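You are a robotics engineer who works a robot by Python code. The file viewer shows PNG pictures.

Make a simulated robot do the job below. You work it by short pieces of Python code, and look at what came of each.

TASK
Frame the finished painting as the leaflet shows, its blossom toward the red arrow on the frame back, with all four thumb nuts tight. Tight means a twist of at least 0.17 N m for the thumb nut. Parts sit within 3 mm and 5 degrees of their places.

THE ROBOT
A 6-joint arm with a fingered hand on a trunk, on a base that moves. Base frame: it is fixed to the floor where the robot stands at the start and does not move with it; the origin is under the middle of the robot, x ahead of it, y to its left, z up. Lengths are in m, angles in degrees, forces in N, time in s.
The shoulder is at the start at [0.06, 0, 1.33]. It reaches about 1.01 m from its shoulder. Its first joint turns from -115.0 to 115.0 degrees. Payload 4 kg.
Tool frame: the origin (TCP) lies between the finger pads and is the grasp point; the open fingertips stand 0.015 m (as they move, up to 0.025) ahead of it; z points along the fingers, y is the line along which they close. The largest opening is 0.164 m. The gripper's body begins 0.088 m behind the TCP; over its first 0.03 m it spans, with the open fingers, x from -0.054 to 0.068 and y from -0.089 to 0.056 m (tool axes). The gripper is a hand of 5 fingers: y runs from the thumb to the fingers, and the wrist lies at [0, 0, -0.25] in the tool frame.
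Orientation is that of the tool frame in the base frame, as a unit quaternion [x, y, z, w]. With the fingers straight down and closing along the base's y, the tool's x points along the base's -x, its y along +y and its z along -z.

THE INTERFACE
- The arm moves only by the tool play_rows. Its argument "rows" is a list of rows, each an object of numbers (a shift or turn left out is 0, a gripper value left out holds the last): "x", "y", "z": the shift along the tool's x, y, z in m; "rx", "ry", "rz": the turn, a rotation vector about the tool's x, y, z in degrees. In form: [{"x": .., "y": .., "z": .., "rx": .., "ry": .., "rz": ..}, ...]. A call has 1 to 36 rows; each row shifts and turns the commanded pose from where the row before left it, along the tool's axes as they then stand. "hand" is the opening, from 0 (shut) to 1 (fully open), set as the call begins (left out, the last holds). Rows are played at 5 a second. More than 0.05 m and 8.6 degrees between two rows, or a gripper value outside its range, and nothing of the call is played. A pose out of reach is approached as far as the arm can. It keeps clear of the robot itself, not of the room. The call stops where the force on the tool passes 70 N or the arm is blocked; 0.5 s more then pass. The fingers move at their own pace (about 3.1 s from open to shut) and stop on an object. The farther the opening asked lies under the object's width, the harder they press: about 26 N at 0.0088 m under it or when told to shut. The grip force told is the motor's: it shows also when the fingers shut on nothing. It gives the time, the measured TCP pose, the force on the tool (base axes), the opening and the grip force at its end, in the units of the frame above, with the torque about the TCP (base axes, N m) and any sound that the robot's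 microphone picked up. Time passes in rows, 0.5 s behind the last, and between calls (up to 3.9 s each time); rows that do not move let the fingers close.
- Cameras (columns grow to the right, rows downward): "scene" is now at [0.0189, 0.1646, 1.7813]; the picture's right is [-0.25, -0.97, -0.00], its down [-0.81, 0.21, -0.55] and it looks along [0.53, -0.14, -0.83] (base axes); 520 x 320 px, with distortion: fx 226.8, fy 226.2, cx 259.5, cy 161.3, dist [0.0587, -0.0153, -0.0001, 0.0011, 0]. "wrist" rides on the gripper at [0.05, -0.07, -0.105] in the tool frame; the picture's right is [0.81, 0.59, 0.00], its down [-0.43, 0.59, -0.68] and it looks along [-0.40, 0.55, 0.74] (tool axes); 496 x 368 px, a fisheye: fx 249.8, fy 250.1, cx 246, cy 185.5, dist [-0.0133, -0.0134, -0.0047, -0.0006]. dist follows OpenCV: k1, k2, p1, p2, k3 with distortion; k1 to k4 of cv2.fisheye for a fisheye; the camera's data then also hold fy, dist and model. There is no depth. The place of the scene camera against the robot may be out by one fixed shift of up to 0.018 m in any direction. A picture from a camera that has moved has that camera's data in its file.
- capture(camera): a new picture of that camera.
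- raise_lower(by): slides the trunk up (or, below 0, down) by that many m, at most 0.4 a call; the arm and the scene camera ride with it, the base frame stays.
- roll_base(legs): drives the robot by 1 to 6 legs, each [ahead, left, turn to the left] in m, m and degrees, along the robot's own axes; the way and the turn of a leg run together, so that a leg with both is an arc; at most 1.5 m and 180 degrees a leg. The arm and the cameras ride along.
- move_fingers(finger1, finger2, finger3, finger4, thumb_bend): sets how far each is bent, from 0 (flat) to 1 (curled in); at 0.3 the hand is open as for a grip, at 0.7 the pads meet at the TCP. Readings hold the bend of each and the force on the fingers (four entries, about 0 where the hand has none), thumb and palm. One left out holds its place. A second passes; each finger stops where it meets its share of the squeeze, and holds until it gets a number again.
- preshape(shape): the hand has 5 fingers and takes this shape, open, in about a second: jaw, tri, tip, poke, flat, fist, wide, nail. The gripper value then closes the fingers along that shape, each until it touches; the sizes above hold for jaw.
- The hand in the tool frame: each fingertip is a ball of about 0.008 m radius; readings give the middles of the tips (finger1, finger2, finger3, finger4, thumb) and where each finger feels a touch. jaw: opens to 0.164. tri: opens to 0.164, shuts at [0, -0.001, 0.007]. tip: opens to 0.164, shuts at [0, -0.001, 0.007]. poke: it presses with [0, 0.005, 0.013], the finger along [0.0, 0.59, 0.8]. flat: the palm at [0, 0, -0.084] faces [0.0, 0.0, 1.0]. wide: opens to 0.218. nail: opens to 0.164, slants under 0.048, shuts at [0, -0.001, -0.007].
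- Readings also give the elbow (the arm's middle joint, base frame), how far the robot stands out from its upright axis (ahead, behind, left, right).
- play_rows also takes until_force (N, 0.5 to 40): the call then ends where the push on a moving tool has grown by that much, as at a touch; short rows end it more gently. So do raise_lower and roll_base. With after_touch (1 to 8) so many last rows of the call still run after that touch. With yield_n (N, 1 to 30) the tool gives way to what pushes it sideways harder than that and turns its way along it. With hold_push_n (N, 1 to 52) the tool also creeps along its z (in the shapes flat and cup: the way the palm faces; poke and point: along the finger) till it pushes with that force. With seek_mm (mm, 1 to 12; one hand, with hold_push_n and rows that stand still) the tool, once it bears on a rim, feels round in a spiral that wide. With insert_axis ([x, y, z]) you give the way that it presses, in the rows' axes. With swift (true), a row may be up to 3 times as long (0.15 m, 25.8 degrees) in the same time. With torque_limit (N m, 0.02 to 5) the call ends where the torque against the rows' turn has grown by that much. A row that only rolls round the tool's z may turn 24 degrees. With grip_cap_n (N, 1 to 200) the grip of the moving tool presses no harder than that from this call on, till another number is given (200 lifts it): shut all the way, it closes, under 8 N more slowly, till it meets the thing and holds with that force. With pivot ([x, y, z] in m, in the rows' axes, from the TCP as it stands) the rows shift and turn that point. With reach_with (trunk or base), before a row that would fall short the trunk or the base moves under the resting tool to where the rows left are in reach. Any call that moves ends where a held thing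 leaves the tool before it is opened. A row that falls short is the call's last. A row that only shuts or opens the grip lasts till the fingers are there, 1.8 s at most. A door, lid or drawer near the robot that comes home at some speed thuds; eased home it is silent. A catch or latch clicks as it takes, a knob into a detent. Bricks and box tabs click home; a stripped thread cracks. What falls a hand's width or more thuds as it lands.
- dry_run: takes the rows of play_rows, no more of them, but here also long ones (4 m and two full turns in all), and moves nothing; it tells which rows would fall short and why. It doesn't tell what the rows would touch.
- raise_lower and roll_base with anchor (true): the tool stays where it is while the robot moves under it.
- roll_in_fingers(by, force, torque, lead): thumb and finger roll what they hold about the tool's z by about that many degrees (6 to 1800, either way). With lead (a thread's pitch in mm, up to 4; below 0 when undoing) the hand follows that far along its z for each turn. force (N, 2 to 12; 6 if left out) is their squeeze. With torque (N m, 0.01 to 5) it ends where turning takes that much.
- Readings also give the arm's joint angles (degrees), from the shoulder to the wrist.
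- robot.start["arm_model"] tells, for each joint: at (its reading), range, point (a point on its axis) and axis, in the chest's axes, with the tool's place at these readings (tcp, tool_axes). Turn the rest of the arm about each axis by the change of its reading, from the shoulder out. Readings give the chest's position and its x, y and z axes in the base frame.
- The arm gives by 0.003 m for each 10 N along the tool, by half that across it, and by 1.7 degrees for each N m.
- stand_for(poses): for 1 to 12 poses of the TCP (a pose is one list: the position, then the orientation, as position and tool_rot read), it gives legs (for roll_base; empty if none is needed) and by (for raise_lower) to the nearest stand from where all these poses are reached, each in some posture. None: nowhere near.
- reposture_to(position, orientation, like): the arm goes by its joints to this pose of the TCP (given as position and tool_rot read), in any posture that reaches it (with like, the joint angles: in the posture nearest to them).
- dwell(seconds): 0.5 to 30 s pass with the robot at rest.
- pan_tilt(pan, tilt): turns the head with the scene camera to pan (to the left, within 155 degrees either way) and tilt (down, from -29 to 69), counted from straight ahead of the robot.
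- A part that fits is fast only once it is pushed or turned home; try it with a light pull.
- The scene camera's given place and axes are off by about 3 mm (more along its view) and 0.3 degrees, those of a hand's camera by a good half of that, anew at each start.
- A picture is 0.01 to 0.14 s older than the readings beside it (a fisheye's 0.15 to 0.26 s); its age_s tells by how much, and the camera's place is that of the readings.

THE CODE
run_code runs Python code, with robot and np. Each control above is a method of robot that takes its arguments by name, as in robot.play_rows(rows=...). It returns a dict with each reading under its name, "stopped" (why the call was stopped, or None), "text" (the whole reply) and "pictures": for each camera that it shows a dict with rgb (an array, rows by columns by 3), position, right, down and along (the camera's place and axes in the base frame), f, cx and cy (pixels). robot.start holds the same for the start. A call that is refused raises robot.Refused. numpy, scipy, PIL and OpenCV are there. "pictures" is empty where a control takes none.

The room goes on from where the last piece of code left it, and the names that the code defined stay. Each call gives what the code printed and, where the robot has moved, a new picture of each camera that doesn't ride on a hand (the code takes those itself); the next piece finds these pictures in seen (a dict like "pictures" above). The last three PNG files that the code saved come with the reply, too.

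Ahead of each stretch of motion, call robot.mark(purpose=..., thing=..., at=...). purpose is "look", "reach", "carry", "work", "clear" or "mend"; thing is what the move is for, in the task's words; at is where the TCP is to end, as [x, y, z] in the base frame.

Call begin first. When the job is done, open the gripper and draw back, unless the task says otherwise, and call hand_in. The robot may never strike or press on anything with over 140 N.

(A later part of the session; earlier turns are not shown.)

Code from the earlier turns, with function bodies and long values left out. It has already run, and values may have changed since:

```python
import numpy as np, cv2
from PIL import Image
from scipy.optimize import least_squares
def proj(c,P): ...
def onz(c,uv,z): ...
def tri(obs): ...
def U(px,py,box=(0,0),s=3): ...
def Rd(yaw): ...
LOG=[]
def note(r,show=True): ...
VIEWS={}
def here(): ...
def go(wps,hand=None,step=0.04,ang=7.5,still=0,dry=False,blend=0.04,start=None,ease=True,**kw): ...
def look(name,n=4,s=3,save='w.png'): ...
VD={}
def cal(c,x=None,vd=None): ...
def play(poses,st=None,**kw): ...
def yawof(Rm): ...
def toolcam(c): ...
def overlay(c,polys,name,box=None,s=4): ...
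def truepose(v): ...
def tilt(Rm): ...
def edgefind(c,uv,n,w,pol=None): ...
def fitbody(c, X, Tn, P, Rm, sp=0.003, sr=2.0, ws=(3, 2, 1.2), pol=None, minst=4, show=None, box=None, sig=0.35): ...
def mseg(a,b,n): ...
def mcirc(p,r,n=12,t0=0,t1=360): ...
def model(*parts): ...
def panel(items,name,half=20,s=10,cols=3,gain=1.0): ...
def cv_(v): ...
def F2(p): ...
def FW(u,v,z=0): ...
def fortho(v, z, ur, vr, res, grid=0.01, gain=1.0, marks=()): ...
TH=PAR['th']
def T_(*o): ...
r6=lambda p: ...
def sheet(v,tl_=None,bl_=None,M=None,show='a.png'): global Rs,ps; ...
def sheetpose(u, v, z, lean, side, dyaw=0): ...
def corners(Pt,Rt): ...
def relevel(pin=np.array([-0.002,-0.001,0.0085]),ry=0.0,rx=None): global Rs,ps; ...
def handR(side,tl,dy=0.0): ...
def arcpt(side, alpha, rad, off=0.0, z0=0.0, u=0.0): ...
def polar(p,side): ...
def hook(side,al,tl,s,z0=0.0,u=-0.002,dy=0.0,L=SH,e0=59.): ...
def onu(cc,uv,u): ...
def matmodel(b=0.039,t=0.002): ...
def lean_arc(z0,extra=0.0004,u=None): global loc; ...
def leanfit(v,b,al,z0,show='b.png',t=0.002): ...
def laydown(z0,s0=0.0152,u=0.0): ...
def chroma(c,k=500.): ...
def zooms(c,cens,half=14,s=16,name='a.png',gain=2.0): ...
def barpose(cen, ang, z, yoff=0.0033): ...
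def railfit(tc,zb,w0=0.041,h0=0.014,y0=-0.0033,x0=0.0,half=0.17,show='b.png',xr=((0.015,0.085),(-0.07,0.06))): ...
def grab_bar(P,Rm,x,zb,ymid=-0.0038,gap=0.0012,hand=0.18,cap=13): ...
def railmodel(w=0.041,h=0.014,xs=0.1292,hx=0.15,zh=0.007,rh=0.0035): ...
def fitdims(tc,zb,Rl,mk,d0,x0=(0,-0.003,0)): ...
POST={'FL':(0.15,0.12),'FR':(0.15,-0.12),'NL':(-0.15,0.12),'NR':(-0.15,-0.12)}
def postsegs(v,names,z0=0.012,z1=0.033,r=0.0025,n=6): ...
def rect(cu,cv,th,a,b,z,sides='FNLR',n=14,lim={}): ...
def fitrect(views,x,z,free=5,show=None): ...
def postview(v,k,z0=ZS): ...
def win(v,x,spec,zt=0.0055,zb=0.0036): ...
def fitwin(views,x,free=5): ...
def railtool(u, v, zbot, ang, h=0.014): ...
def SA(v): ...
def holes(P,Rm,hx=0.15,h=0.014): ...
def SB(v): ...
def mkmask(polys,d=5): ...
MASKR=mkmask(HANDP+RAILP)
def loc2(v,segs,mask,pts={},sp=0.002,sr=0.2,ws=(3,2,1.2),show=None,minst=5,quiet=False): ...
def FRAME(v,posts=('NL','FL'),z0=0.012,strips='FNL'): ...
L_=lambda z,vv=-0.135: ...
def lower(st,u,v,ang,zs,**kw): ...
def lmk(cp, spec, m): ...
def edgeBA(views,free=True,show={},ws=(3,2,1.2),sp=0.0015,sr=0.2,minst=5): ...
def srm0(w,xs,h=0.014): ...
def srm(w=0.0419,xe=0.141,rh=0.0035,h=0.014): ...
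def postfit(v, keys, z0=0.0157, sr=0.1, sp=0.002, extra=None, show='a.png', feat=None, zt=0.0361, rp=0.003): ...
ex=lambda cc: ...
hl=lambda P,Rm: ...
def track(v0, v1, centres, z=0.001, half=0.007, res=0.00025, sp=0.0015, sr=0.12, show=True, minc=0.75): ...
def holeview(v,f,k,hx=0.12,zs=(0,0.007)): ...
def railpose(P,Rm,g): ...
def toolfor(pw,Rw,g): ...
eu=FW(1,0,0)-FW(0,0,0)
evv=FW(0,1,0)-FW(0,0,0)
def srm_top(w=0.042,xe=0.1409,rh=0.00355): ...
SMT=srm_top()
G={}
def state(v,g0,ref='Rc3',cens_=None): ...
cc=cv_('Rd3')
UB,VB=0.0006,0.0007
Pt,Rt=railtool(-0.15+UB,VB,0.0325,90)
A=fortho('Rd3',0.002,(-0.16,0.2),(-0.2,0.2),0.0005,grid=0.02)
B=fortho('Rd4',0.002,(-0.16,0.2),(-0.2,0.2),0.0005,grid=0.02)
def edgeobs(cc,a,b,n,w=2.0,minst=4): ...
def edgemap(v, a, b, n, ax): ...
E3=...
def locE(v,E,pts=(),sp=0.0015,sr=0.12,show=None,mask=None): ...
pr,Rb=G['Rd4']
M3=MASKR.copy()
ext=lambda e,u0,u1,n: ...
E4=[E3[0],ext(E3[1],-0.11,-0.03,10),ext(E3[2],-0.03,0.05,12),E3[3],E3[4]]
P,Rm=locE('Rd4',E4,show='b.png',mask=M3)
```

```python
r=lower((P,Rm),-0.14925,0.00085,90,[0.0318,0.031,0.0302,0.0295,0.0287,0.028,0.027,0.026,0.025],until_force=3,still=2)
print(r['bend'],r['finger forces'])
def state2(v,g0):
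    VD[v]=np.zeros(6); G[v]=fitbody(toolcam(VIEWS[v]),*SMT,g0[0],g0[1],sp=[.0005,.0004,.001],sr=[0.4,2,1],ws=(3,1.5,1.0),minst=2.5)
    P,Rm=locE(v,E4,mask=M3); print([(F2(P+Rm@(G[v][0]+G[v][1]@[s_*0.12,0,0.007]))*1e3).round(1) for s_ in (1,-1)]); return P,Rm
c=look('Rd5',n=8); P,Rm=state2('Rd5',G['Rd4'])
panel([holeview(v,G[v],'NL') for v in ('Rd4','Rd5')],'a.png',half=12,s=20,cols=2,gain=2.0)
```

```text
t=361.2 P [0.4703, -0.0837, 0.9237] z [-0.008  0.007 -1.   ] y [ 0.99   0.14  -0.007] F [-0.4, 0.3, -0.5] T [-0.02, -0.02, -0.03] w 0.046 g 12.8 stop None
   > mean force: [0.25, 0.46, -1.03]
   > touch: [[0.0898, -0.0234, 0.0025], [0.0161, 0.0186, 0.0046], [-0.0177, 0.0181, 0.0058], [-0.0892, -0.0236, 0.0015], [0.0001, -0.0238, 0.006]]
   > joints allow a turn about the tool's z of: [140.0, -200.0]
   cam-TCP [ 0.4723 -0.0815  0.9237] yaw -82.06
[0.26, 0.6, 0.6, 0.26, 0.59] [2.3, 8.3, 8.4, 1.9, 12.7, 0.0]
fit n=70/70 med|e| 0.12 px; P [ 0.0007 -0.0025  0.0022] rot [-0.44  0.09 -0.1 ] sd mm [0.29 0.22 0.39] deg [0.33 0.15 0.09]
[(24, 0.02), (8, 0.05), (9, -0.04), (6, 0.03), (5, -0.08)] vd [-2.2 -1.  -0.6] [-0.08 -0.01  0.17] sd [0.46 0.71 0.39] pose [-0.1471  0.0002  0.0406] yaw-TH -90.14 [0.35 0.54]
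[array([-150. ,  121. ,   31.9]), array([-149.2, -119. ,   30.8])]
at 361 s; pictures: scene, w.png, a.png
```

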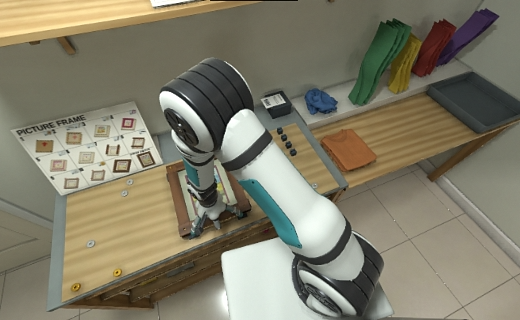

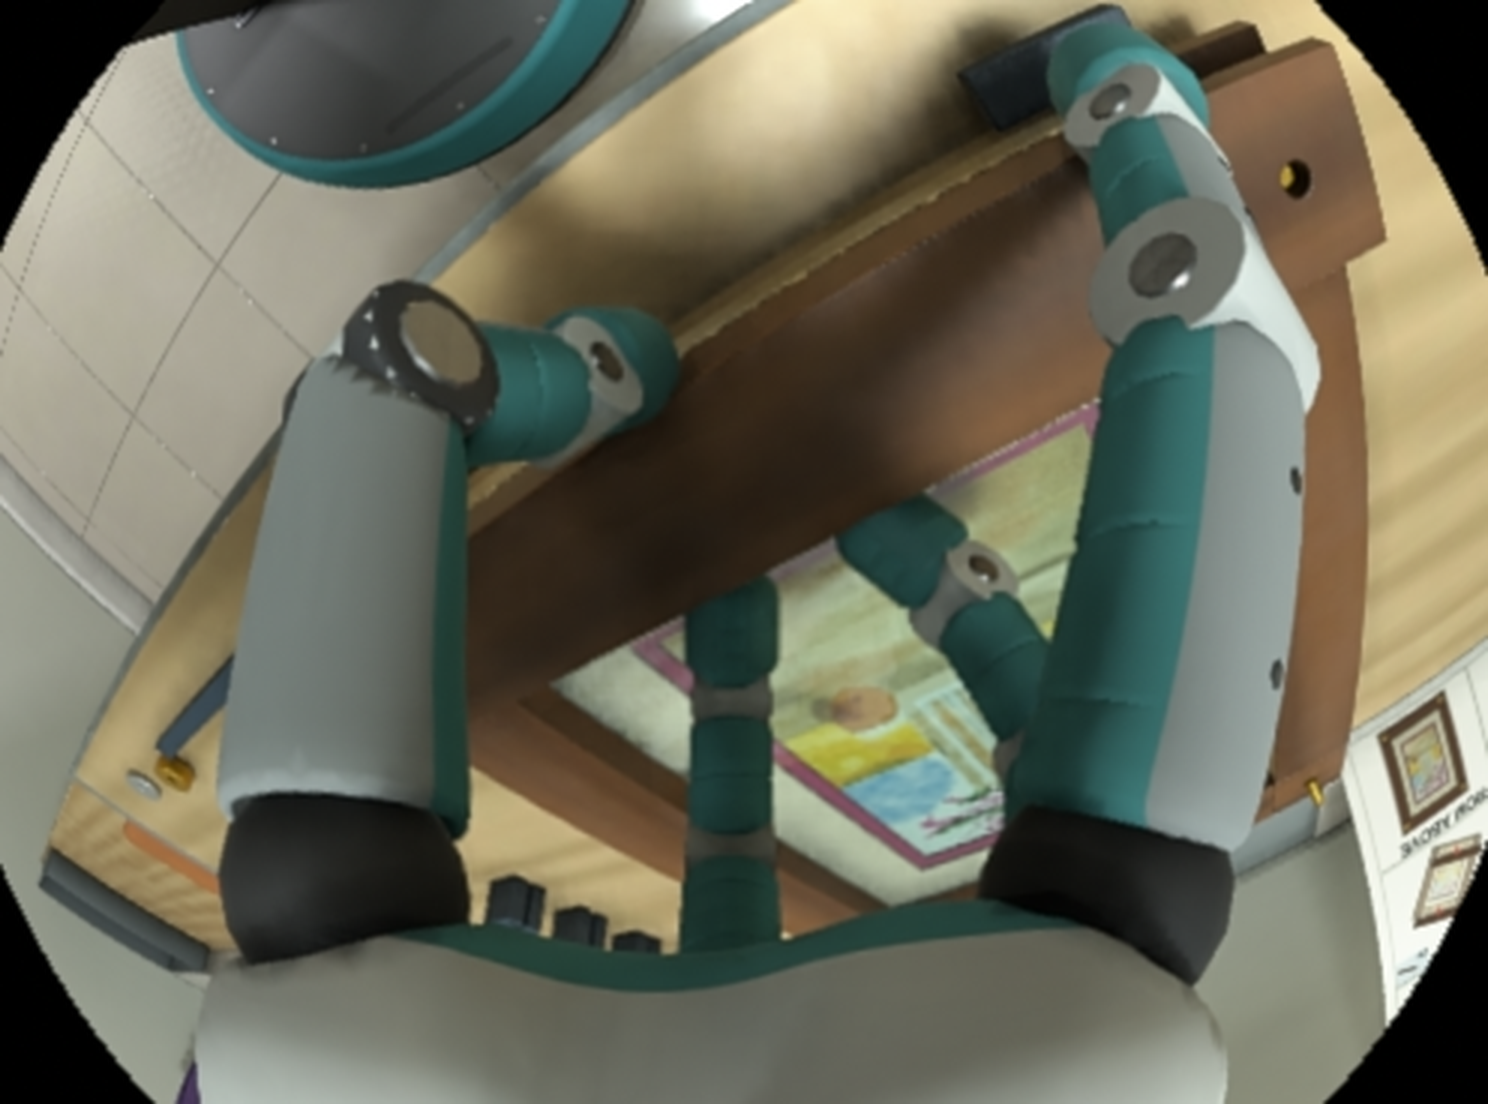

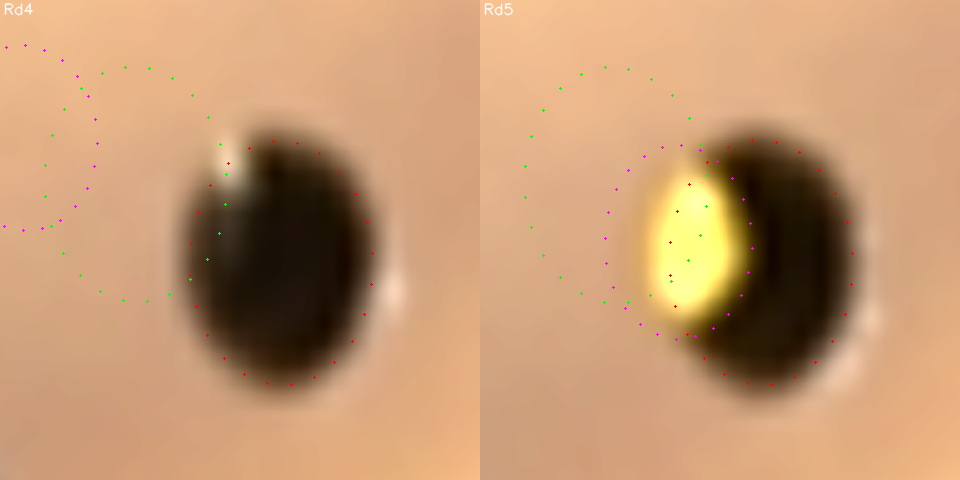

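```python
st=railtool(-0.14925,0.00085,0.025,90)
r=lower(st,-0.1494,0.00080,90,[0.023,0.021,0.019,0.0175,0.016,0.015,0.014,0.0125,0.011,0.010,0.009,0.008,0.007,0.006],until_force=3.5,still=2)
print(r['bend'],r['finger forces'])
c=look('Rd6',n=6); P,Rm=state2('Rd6',G['Rd5'])
```

```text
t=363.1 P [0.4687, -0.0831, 0.9147] z [-0.008  0.007 -1.   ] y [ 0.99   0.14  -0.007] F [1.5, -0.8, 1.7] T [-0.03, 0.0, -0.02] w 0.0459 g 12.9 stop stopped in row 7: the force on the tool changed by as much as was asked; the commanded pose now lies on the row's line, as far along as the tool got
   > touch: [[0.0887, -0.0234, 0.0019], [0.0179, 0.0172, 0.005], [-0.0164, 0.0178, 0.0058], [-0.0891, -0.0238, 0.0007], [0.0, -0.0247, 0.0054]]
   > joints allow a turn about the tool's z of: [140.0, -200.0]
   > stopped in row 7: the force on the tool changed by as much as was asked; the commanded pose now lies on the row's line, as far along as the tool got
   cam-TCP [ 0.4704 -0.0825  0.915 ] yaw -81.99
[0.26, 0.6, 0.6, 0.26, 0.59] [2.0, 8.6, 8.8, 1.9, 12.3, 0.0]
fit n=70/70 med|e| 0.09 px; P [ 0.0007 -0.0025  0.0019] rot [-0.34 -0.09  0.06] sd mm [0.31 0.2  0.36] deg [0.31 0.14 0.09]
[(24, 0.01), (8, 0.09), (9, -0.08), (6, 0.02), (6, 0.0)] vd [-0.4  0.7 -0.1] [-0.11  0.08  0.05] sd [0.45 0.66 0.42] pose [-0.1474  0.0008  0.0323] yaw-TH -90.19 [0.2  0.48]
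[array([-150.1,  121.5,   23.4]), array([-149.7, -118.5,   23.3])]
at 363 s; pictures: scene, w.png
```

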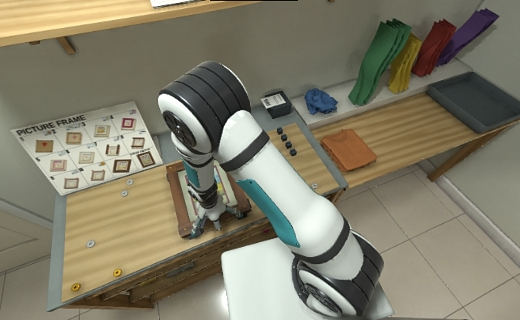

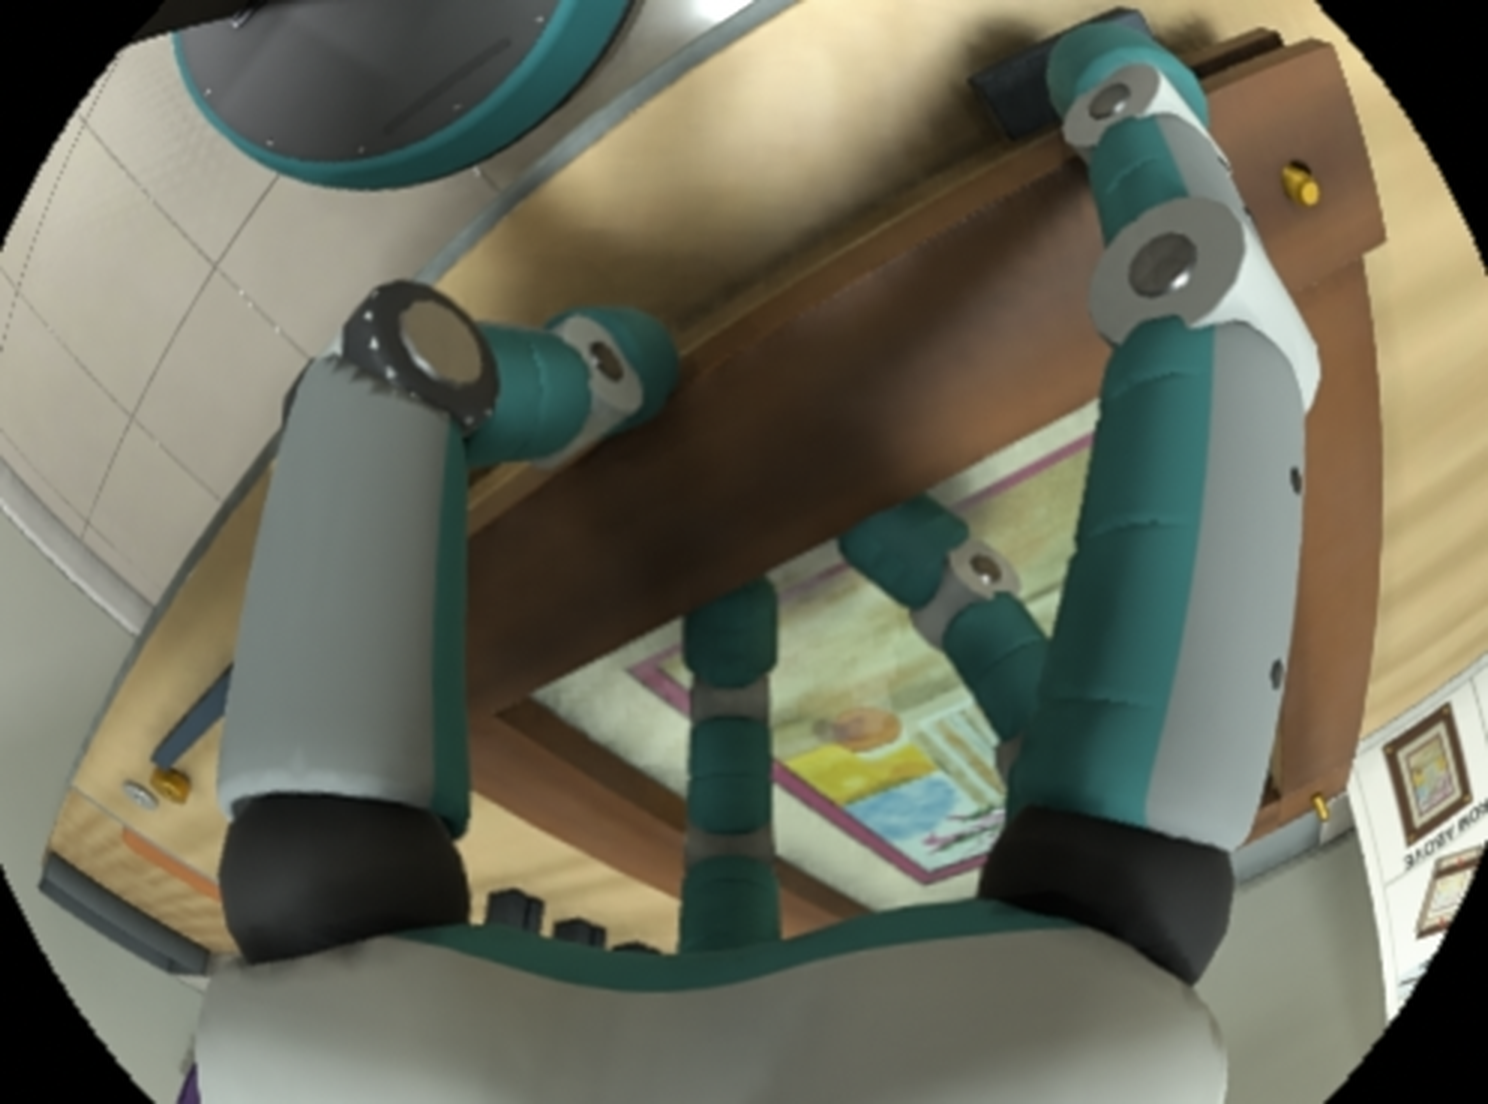

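```python
print('left step top'); edgemap('Rd3',(-0.1286,0.115,0.0227),(-0.1286,0.138,0.0227),8,0)
print('left step foot'); edgemap('Rd3',(-0.1286,0.122,0.0157),(-0.1286,0.138,0.0157),8,0)
print('right step top'); edgemap('Rd3',(-0.1286,-0.138,0.0227),(-0.1286,-0.102,0.0227),10,0)
print('right step foot'); edgemap('Rd3',(-0.1286,-0.136,0.0157),(-0.1286,-0.102,0.0157),10,0)
print('right end inner top'); edgemap('Rd3',(-0.148,-0.099,0.0157),(-0.131,-0.099,0.0157),6,1)
print('right end inner foot'); edgemap('Rd3',(-0.143,-0.099,0.0087),(-0.125,-0.099,0.0087),6,1)
print('right end outer'); edgemap('Rd3',(-0.150,-0.141,0.0157),(-0.142,-0.141,0.0157),4,1)
print('left end outer'); edgemap('Rd3',(-0.150,0.141,0.0157),(-0.132,0.141,0.0157),6,1)
print('left inner top'); edgemap('Rd3',(0.03,0.099,0.0227),(0.12,0.099,0.0227),8,1)
c=VIEWS['Rd6']
zooms(c,[(1300,185),(1270,60),(1360,255)],half=18,s=13,gain=1.5)
zooms(VIEWS['Rd3'],[(620,690),(1350,320)],half=28,s=12,gain=1.5,name='b.png')
```

```text
left step top
8 [-129.3  115.    22.7] [-129.3  138.    22.7] 0.05
left step foot
8 [-129.3  122.    15.7] [-128.8  138.    15.7] 0.07
right step top
10 [-128.9 -138.    22.7] [-129.  -102.    22.7] 0.08
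right step foot
10 [-128.8 -136.    15.7] [-128.7 -102.    15.7] 0.06
right end inner top
6 [-148.   -99.3   15.7] [-131.   -98.9   15.7] 0.11
right end inner foot
6 [-143.  -100.4    8.7] [-125.  -100.2    8.7] 0.06
right end outer
4 [-150.  -141.5   15.7] [-142.  -140.8   15.7] 0.09
left end outer
6 [-150.   140.3   15.7] [-132.   140.3   15.7] 0.07
left inner top
8 [30.  98.7 22.7] [120.   98.7  22.7] 0.13
box (415, 43)
box (405, 2)
box (435, 67)
box (178, 202)
box (422, 78)
at 363 s; pictures: a.png, b.png
```

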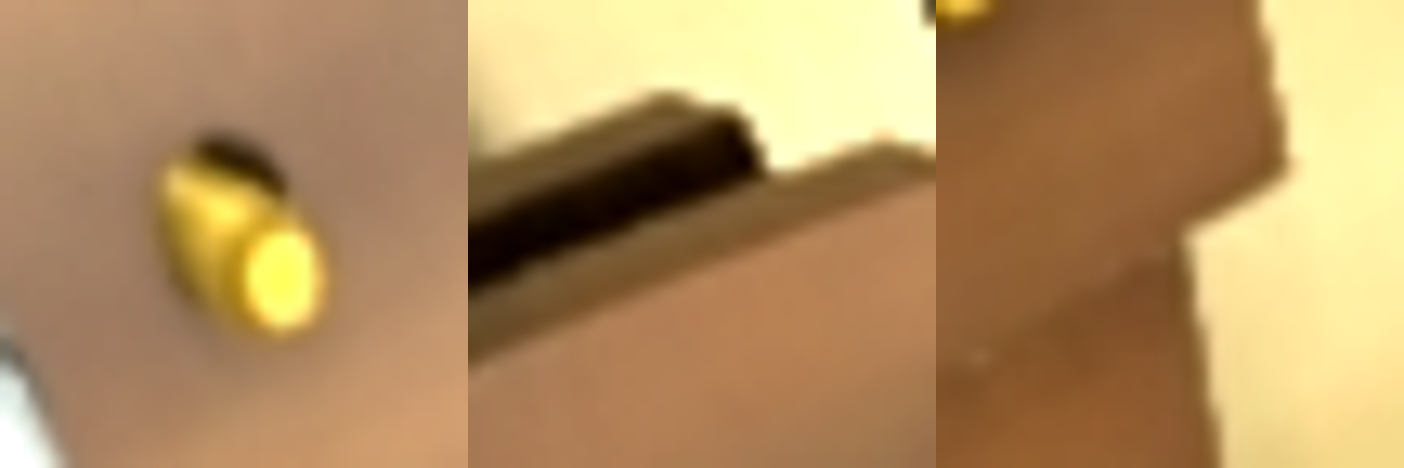

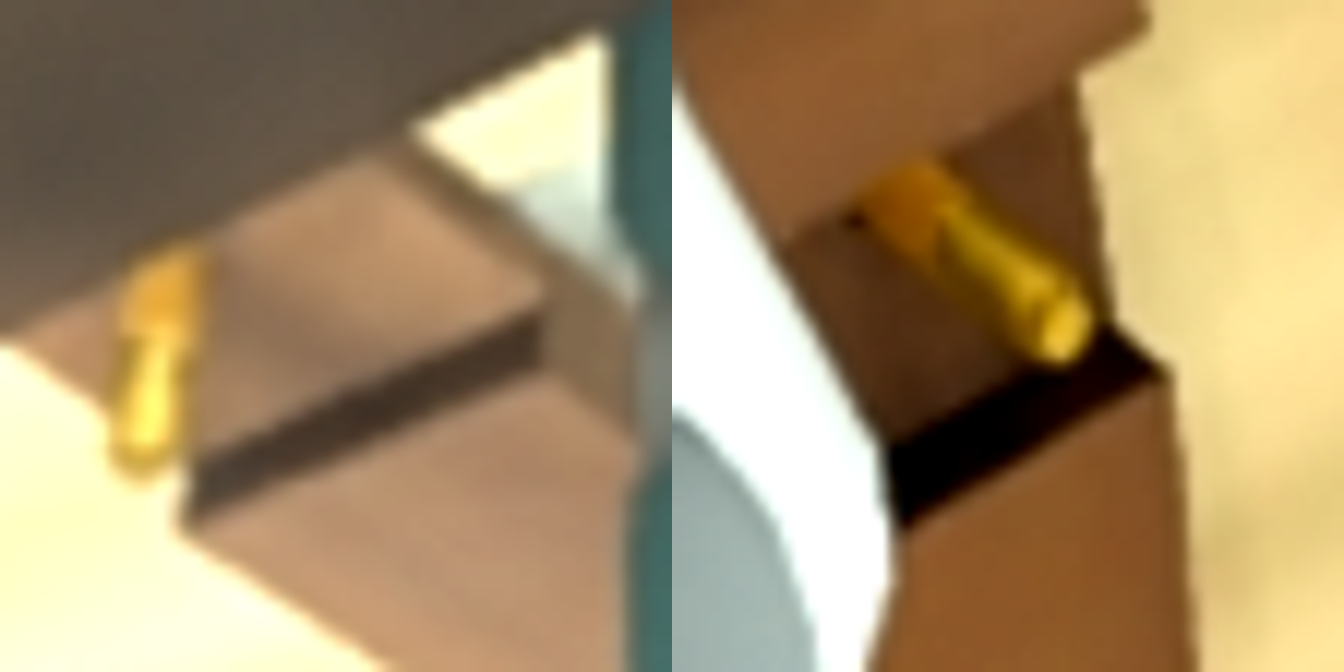

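```python
g=G['Rd6']; pr,Rb=g
sh=0.0008*eu-0.0005*evv
poses=[(P+0.5*sh+[0,0,0.0006],Rm),(P+sh+[0,0,0.0006],Rm)]+[(P+sh+[0,0,-dz],Rm) for dz in (0,0.001,0.002,0.003,0.0045,0.006,0.007,0.008,0.009,0.010,0.011)]
r=play(poses,(P,Rm),until_force=5,still=2); print(r['bend'],r['finger forces'])
c=look('Rd7',n=6); P,Rm=state2('Rd7',g)
```

```text
t=366.3 P [0.4706, -0.0833, 0.9061] z [-0.008  0.007 -1.   ] y [ 0.99   0.14  -0.007] F [0.6, 1.4, 3.5] T [-0.03, 0.03, -0.05] w 0.0459 g 13.0 stop None
   > mean force: [0.55, 1.34, 2.22]
   > touch: [[0.0893, -0.0246, 0.0026], [0.0185, 0.0187, 0.0058], [-0.017, 0.018, 0.0071], [-0.0892, -0.0235, 0.0009], [0.0, -0.0242, 0.0058]]
   > joints allow a turn about the tool's z of: [140.0, -200.0]
   cam-TCP [ 0.4706 -0.083   0.9067] yaw -82.09
[0.26, 0.6, 0.6, 0.26, 0.59] [1.8, 8.2, 8.2, 1.7, 12.2, 0.0]
fit n=70/70 med|e| 0.21 px; P [ 0.     -0.0025  0.0021] rot [ 0.03  0.35 -0.1 ] sd mm [0.37 0.2  0.35] deg [0.29 0.17 0.1 ]
[(24, 0.0), (8, 0.09), (9, -0.06), (6, 0.03), (6, -0.05)] vd [ 0.   0.1 -1.2] [-0.09  0.03  0.26] sd [0.42 0.7  0.38] pose [-0.1466 -0.0002  0.0229] yaw-TH -90.08 [0.25 0.51]
[array([-149.6,  119.9,   14.8]), array([-148.4, -120.1,   12.9])]
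at 366 s; pictures: scene, w.png
```

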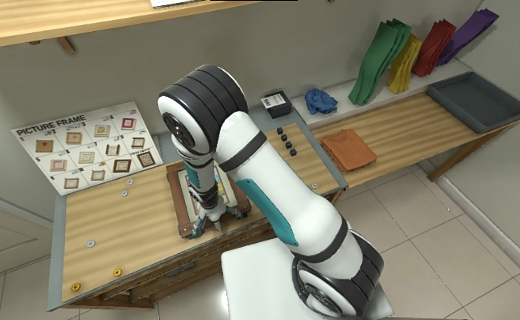

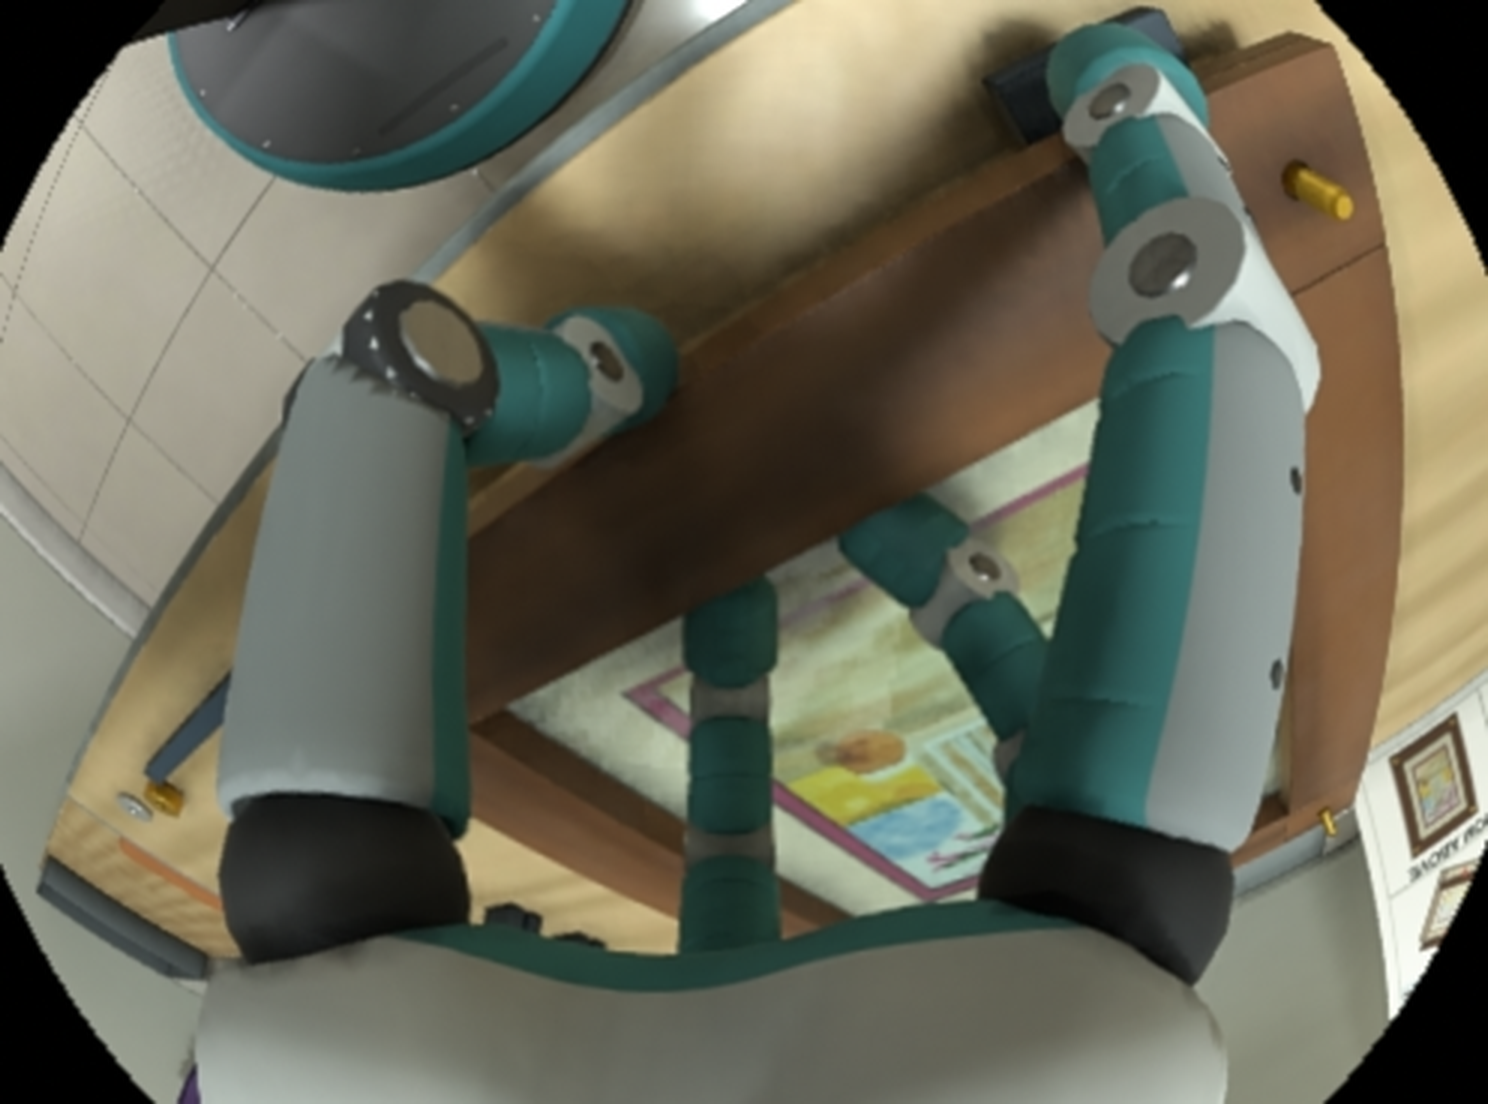

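```python
seenw=set()
for l in LOG:
    if l.get('shape') in ('nail','tip'):
        k=(l['shape'],round(l['width'],3))
        if k not in seenw: seenw.add(k); print(l['clock'],l['shape'],l['width'],l['gripper_force'],l['bend'],l['fingertips'])
print([k for k in VIEWS])
```

```text
['W0', 'W1', 'f0', 'leaf', 'L1a', 'S0', 'S1', 'S2', 'S3', 'L1b', 'L1c', 'L1d', 'L1e', 'L1f_', 'L1g', 'L1h', 'L1i', 'L1j', 'L1k', 'Sa1', 'Sa2', 'Sa3', 'Sa4', 'Sa5', 'Sa6', 'Sa7', 'Sa8', 'Sa9', 'Sa10', 'Sa11', 'Sa12', 'Sa13', 'Sa14', 'Sb1', 'Sb2', 'Sb3', 'Sb4', 'Sb5', 'L2a', 'L2b', 'L2c', 'L2d', 'L2e', 'L2f_', 'pk1', 'S4', 'rk1', 'pt1', 'pt2', 'pt3', 'pt4', 'pt5', 'pt5b', 'pt6', 'pt7', 'pt8', 'pt9', 'pt10', 'pt11', 'pt12', 'mg1', 'mg2', 'mg3', 'mg4', 'mg5', 'mg6', 'mg7', 'mg8', 'cr1', 'cr2', 'cr3', 'cr4', 'cr5', 'cr6', 'cr7', 'cr8', 'gl1', 'gl2', 'gl3', 'gl4', 'gl5', 'gl6', 'gl7', 'gl8', 'gl9', 'gl10', 'Ra1', 'Ra2', 'Ra3', 'Ra4', 'Ra5', 'Ra6', 'Ra7', 'Rb1', 'Rb2', 'Rb3', 'Rb4', 'Rb5', 'Rb6', 'Rc1', 'Rc2', 'Rc3', 'Rc4', 'Rc5', 'Rc6', 'Rc7', 'Rc8', 'Rc9', 'Rc10', 'Rc11', 'Rd1', 'Rd2', 'Rd3', 'Rd4', 'Rd5', 'Rd6', 'Rd7']
at 366 s; pictures: none, as the robot has not moved
```

```python
def discfit(cams,p0,r0,h0,zb=0.870,free_h=True,show=None,rh=None,low=True,ws=(3,2,1.2),minst=3,half=26,s_=9):
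    # upright disc on a level: top rim, and the foot on the camera's side
    def pts(c,x):
        d=c['position'][:2]-x[:2]; az=np.degrees(np.arctan2(d[1],d[0]))
        parts=[mcirc((x[0],x[1],zb+x[3]),x[2],32)]
        if low: parts.append(mcirc((x[0],x[1],zb),x[2],10,az-60,az+60))
        if rh: parts.append(mcirc((x[0],x[1],zb+x[3]),x[4],12))
        return model(*parts)
    x=np.r_[p0[:2],r0,h0,rh or 0.003]
    for w in ws:
        O=[]
        for c in cams:
            X,Tn=pts(c,x); uv=proj(c,X); t=proj(c,X+1e-4*Tn)-uv; t/=np.linalg.norm(t,axis=1)[:,None]; n=np.stack([-t[:,1],t[:,0]],1); off,st=edgefind(c,uv,n,w); O.append((uv+off[:,None]*n,n,st>minst))
        f=lambda x:np.r_[np.concatenate([(((proj(c,pts(c,x)[0])-q)*n).sum(1))[ok]/0.3 for c,(q,n,ok) in zip(cams,O)]),(x[3]-h0)/(0.003 if free_h else 1e-5),(x[4]-(rh or 0.003))/0.001]
        s=least_squares(f,x,loss='cauchy',x_scale=1e-3); x=s.x
    print('xy',x[:2].round(4),'frame',(F2(np.r_[x[:2],zb])[:2]*1e3).round(1),'dia %.1f h %.1f hole %.1f'%(x[2]*2e3,x[3]*1e3,x[4]*2e3),'med %.2f'%(np.median(np.abs(s.fun))*.3))
    return x,[('',c,np.r_[x[:2],zb+x[3]/2],[(pts(c,x)[0],(255,0,0))]) for c in cams]
its=[]
for v,q in (('Rd1',(190,449)),('Rd2',(136,526))):
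    c=cv_(v); x,it=discfit([c],onz(c,U(*q),0.873),0.014,0.003,rh=0.0033); its+=it
for v,q in (('Rd2',(240,401)),('Rc1',(151,476)),('Rc2',(100,554)),('Rd2',(1346,693))):
    c=cv_(v); x,it=discfit([c],onz(c,U(*q),0.881),0.0135,0.011,rh=0.003); its+=it
panel(its,'a.png',half=28,s=8,cols=3)
```

```text
xy [ 0.5209 -0.534 ] frame [-161.7 -453.9] dia 28.7 h 0.3 hole 6.1 med 0.19
xy [ 0.5204 -0.5383] frame [-162.9 -458.1] dia 29.4 h 0.2 hole 6.0 med 0.15
xy [ 0.516  -0.4575] frame [-155.6 -377.5] dia 25.4 h 11.3 hole 6.4 med 0.13
xy [0.3716 0.2797] frame [-192.7  372.7] dia 23.5 h 13.0 hole 6.0 med 0.16
xy [0.3723 0.2809] frame [-191.8  373.9] dia 23.9 h 12.8 hole 5.9 med 0.15
xy [ 0.751  -0.2282] frame [ 109.9 -184.3] dia 25.4 h 11.9 hole 5.4 med 0.12
at 366 s; pictures: a.png
```

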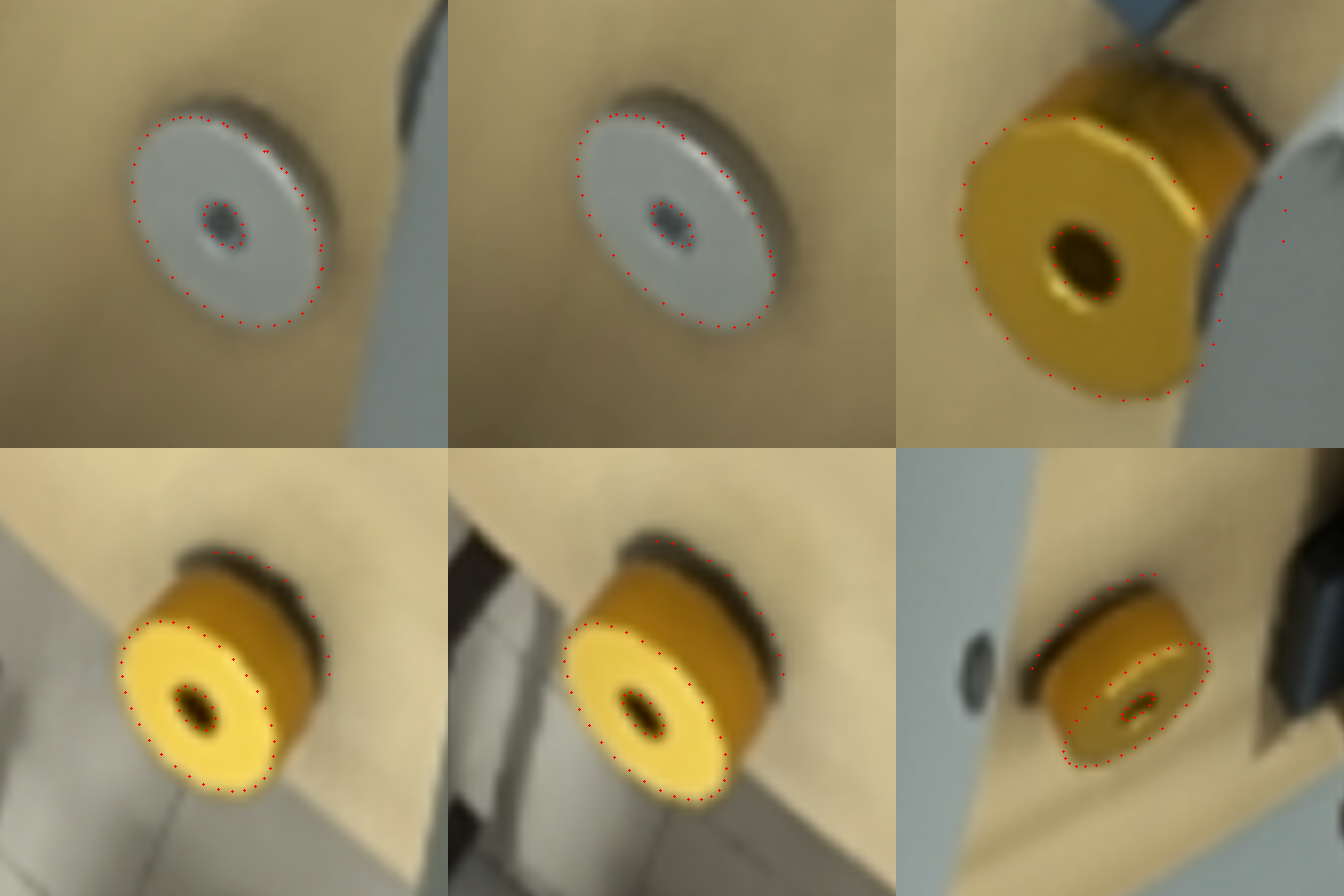

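```python
its=[]
cs=[cv_('Rd1'),cv_('Rd2')]
for c,q in zip(cs,((190,449),(136,526))):
    for h0 in (0.003,0.005):
        x,it=discfit([c],onz(c,U(*q),0.870+h0),0.014,h0,rh=0.0033,ws=(1,1)); 
    its+=it
x,it=discfit(cs,onz(cs[0],U(190,449),0.874),0.014,0.004,rh=0.0033,low=False,ws=(2,1.2)); its+=it
panel(its,'a.png',half=22,s=14,cols=2)
for v in ('Ra1','Ra2','cr1','cr2','cr3','Rd3','Rd4','Rd7'):
    c=cv_(v); print(v,(proj(c,np.r_[x[:2],0.874])[0]*3).round(),(proj(c,np.r_[0.516,-0.4575,0.882])[0]*3).round())
```

```text
xy [ 0.5207 -0.5286] frame [-161.2 -448.5] dia 28.1 h 4.6 hole 5.8 med 0.14
xy [ 0.5207 -0.5285] frame [-161.2 -448.5] dia 28.1 h 4.6 hole 5.9 med 0.13
xy [ 0.52  -0.531] frame [-162.2 -450.8] dia 28.4 h 4.7 hole 5.9 med 0.13
xy [ 0.52  -0.531] frame [-162.2 -450.8] dia 28.4 h 4.7 hole 5.9 med 0.13
xy [ 0.5196 -0.5201] frame [-161.1 -440. ] dia 27.0 h 11.4 hole 5.6 med 0.16
Ra1 [ 98. 249.] [191.  72.]
Ra2 [ 39. 271.] [121.  75.]
cr1 [339.  11.] [435. -78.]
cr2 [307.  12.] [407. -86.]
cr3 [369.   1.] [462. -81.]
Rd3 [234. 798.] [270. 794.]
Rd4 [150. 771.] [175. 764.]
Rd7 [136. 805.] [159. 802.]
at 366 s; pictures: a.png
```

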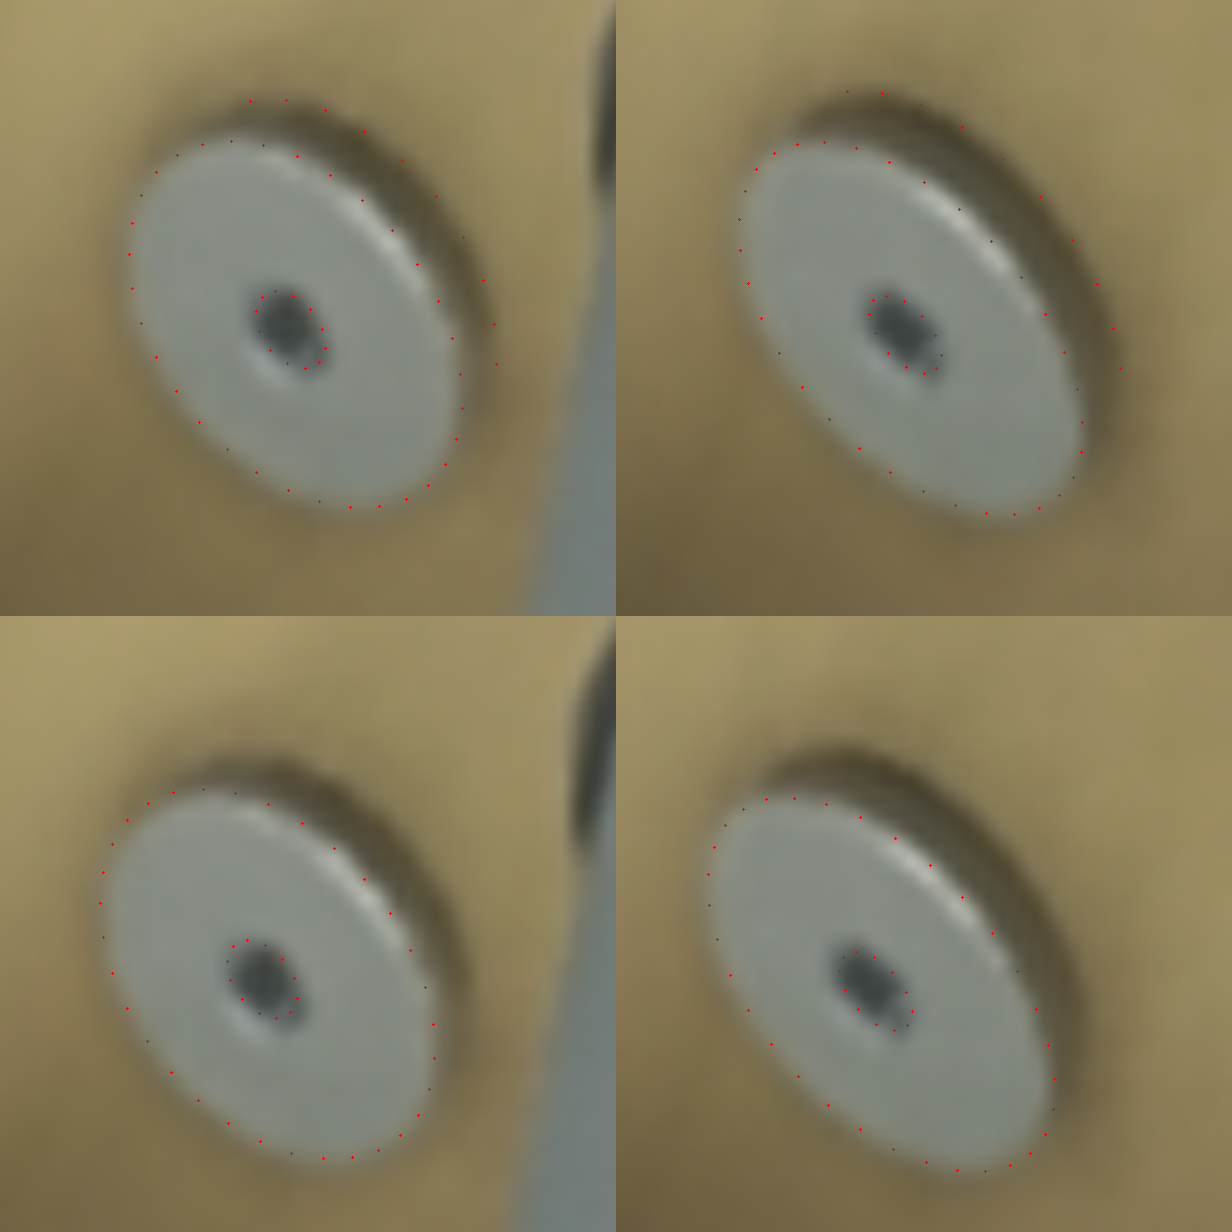

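```python
robot.mark(purpose='clear',thing='second short dark rail',at=[float(a) for a in P+[0,0,0.055]])
r=note(robot.play_rows(rows=[dict(x=0.0)]*3,hand=0.33),False); print(r['ft_force'],r['finger forces'])
Rt=Rd(TH-90)
r=go([(P+[0,0,0.03],Rm),(P+[0,-0.02,0.06],Rt)],start=(P,Rm),step=0.025,blend=0.015)
W4=np.array([0.5205,-0.529])
robot.mark(purpose='reach',thing='washer',at=[float(W4[0]),float(W4[1]),0.874])
r=note(robot.preshape(shape='nail')); print(r['bend'],r['fingertips'])
P,Rm=here()
Pt=np.r_[W4,0.870+0.040]
r=go([(np.r_[W4+[-0.005,0.06],0.95],Rt),(Pt,Rt)],hand=0.24,step=0.04,blend=0.03,still=3); print(r['bend'],r['fingertips'])
c=look('Wa1',n=6)
```

```text
[-0.2, -0.2, -0.6] [0.4, 0.1, 0.6, 0.2, 0.0, 0.0]
t=369.5 P [0.4696, -0.1039, 0.9638] z [-0.     0.006 -1.   ] y [0.99 0.14 0.  ] F [0.3, -0.8, -0.4] T [0.01, -0.01, -0.02] w 0.0541 g 0.1 stop None
   > joints allow a turn about the tool's z of: [140.0, -200.0]
   cam-TCP [ 0.4708 -0.1019  0.9656] err mm [0.1 0.9 0.1] deg [ 0.35 -0.02 -0.36]
t=370.4 P [0.4697, -0.1038, 0.9637] z [-0.     0.006 -1.   ] y [0.99 0.14 0.  ] F [0.0, 0.8, 0.2] T [0.02, -0.01, 0.0] w 0.1544 g 0.1 stop None
[0.0, 0.31, 0.31, 0.0, 0.33] [[0.1128, -0.0361, -0.0113], [0.0519, 0.0725, 0.0072], [-0.052, 0.0719, 0.0075], [-0.1116, -0.0368, -0.0104], [0.0009, -0.0882, 0.0069]]
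t=374.3 P [0.5211, -0.5311, 0.9104] z [-0.004 -0.005 -1.   ] y [ 0.99   0.141 -0.005] F [0.5, 0.4, -0.2] T [-0.01, 0.0, 0.01] w 0.0393 g 0.0 stop None
   > mean force: [0.14, -0.13, 0.01]
   > joints allow a turn about the tool's z of: [210.0, -130.0]
   cam-TCP [ 0.5223 -0.5292  0.9107] err mm [ 1.8 -0.2  0.7] deg [-0.14 -0.01 -0.27]
[0.02, 0.65, 0.66, 0.0, 0.54] [[0.1103, -0.0354, -0.0074], [0.0156, 0.0223, -0.0073], [-0.0165, 0.0219, -0.0083], [-0.1131, -0.036, -0.0112], [-0.0002, -0.0288, -0.007]]
at 374 s; pictures: scene, w.png
```

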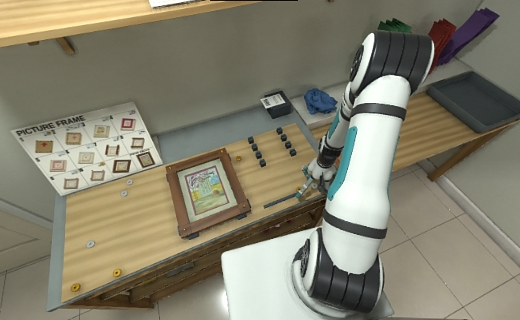

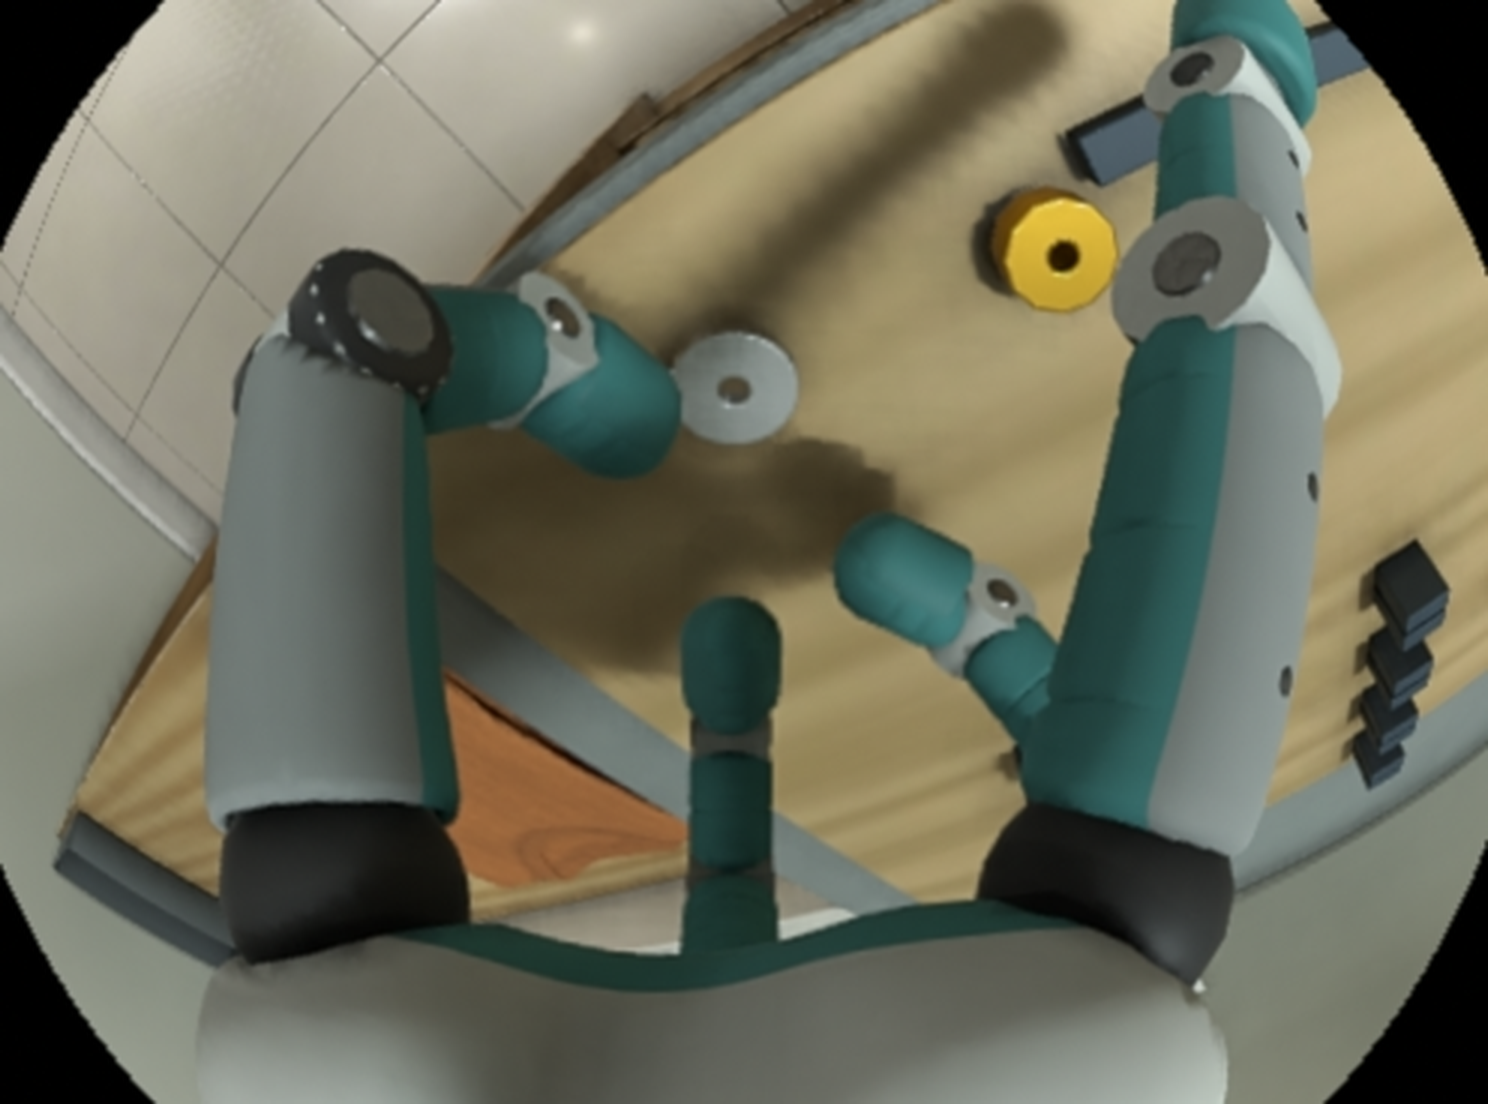

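```python
VD['Wa1']=np.zeros(6); c=cv_('Wa1'); P,Rm=truepose('Wa1')
x,it=discfit([c],onz(c,U(734,390),0.874),0.014,0.004,rh=0.0033,ws=(2,1.2),low=False,free_h=False)
xn,it2=discfit([c],onz(c,U(1063,257),0.882),0.0125,0.012,rh=0.003,ws=(2,1.2),low=False,free_h=False)
panel(it+it2,'a.png',half=28,s=11,cols=2)
print(Rm.T@(np.r_[x[:2],0.870]-P))
c2=cv_('Rd2'); print(tri([(c,U(1063,257)),(c2,U(240,402))]),tri([(c,U(734,390)),(c2,U(136,526))]))
```

```text
xy [ 0.5197 -0.5277] frame [-162.1 -447.5] dia 28.0 h 4.0 hole 7.0 med 0.17
xy [ 0.5156 -0.453 ] frame [-155.3 -373.1] dia 23.7 h 12.0 hole 6.8 med 0.20
[ 0.002  -0.0024  0.0407]
(array([ 0.5153, -0.4538,  0.8845]), [0.0006, 0.0006]) (array([ 0.5192, -0.5271,  0.8765]), [0.0007, 0.0007])
at 374 s; pictures: a.png
```

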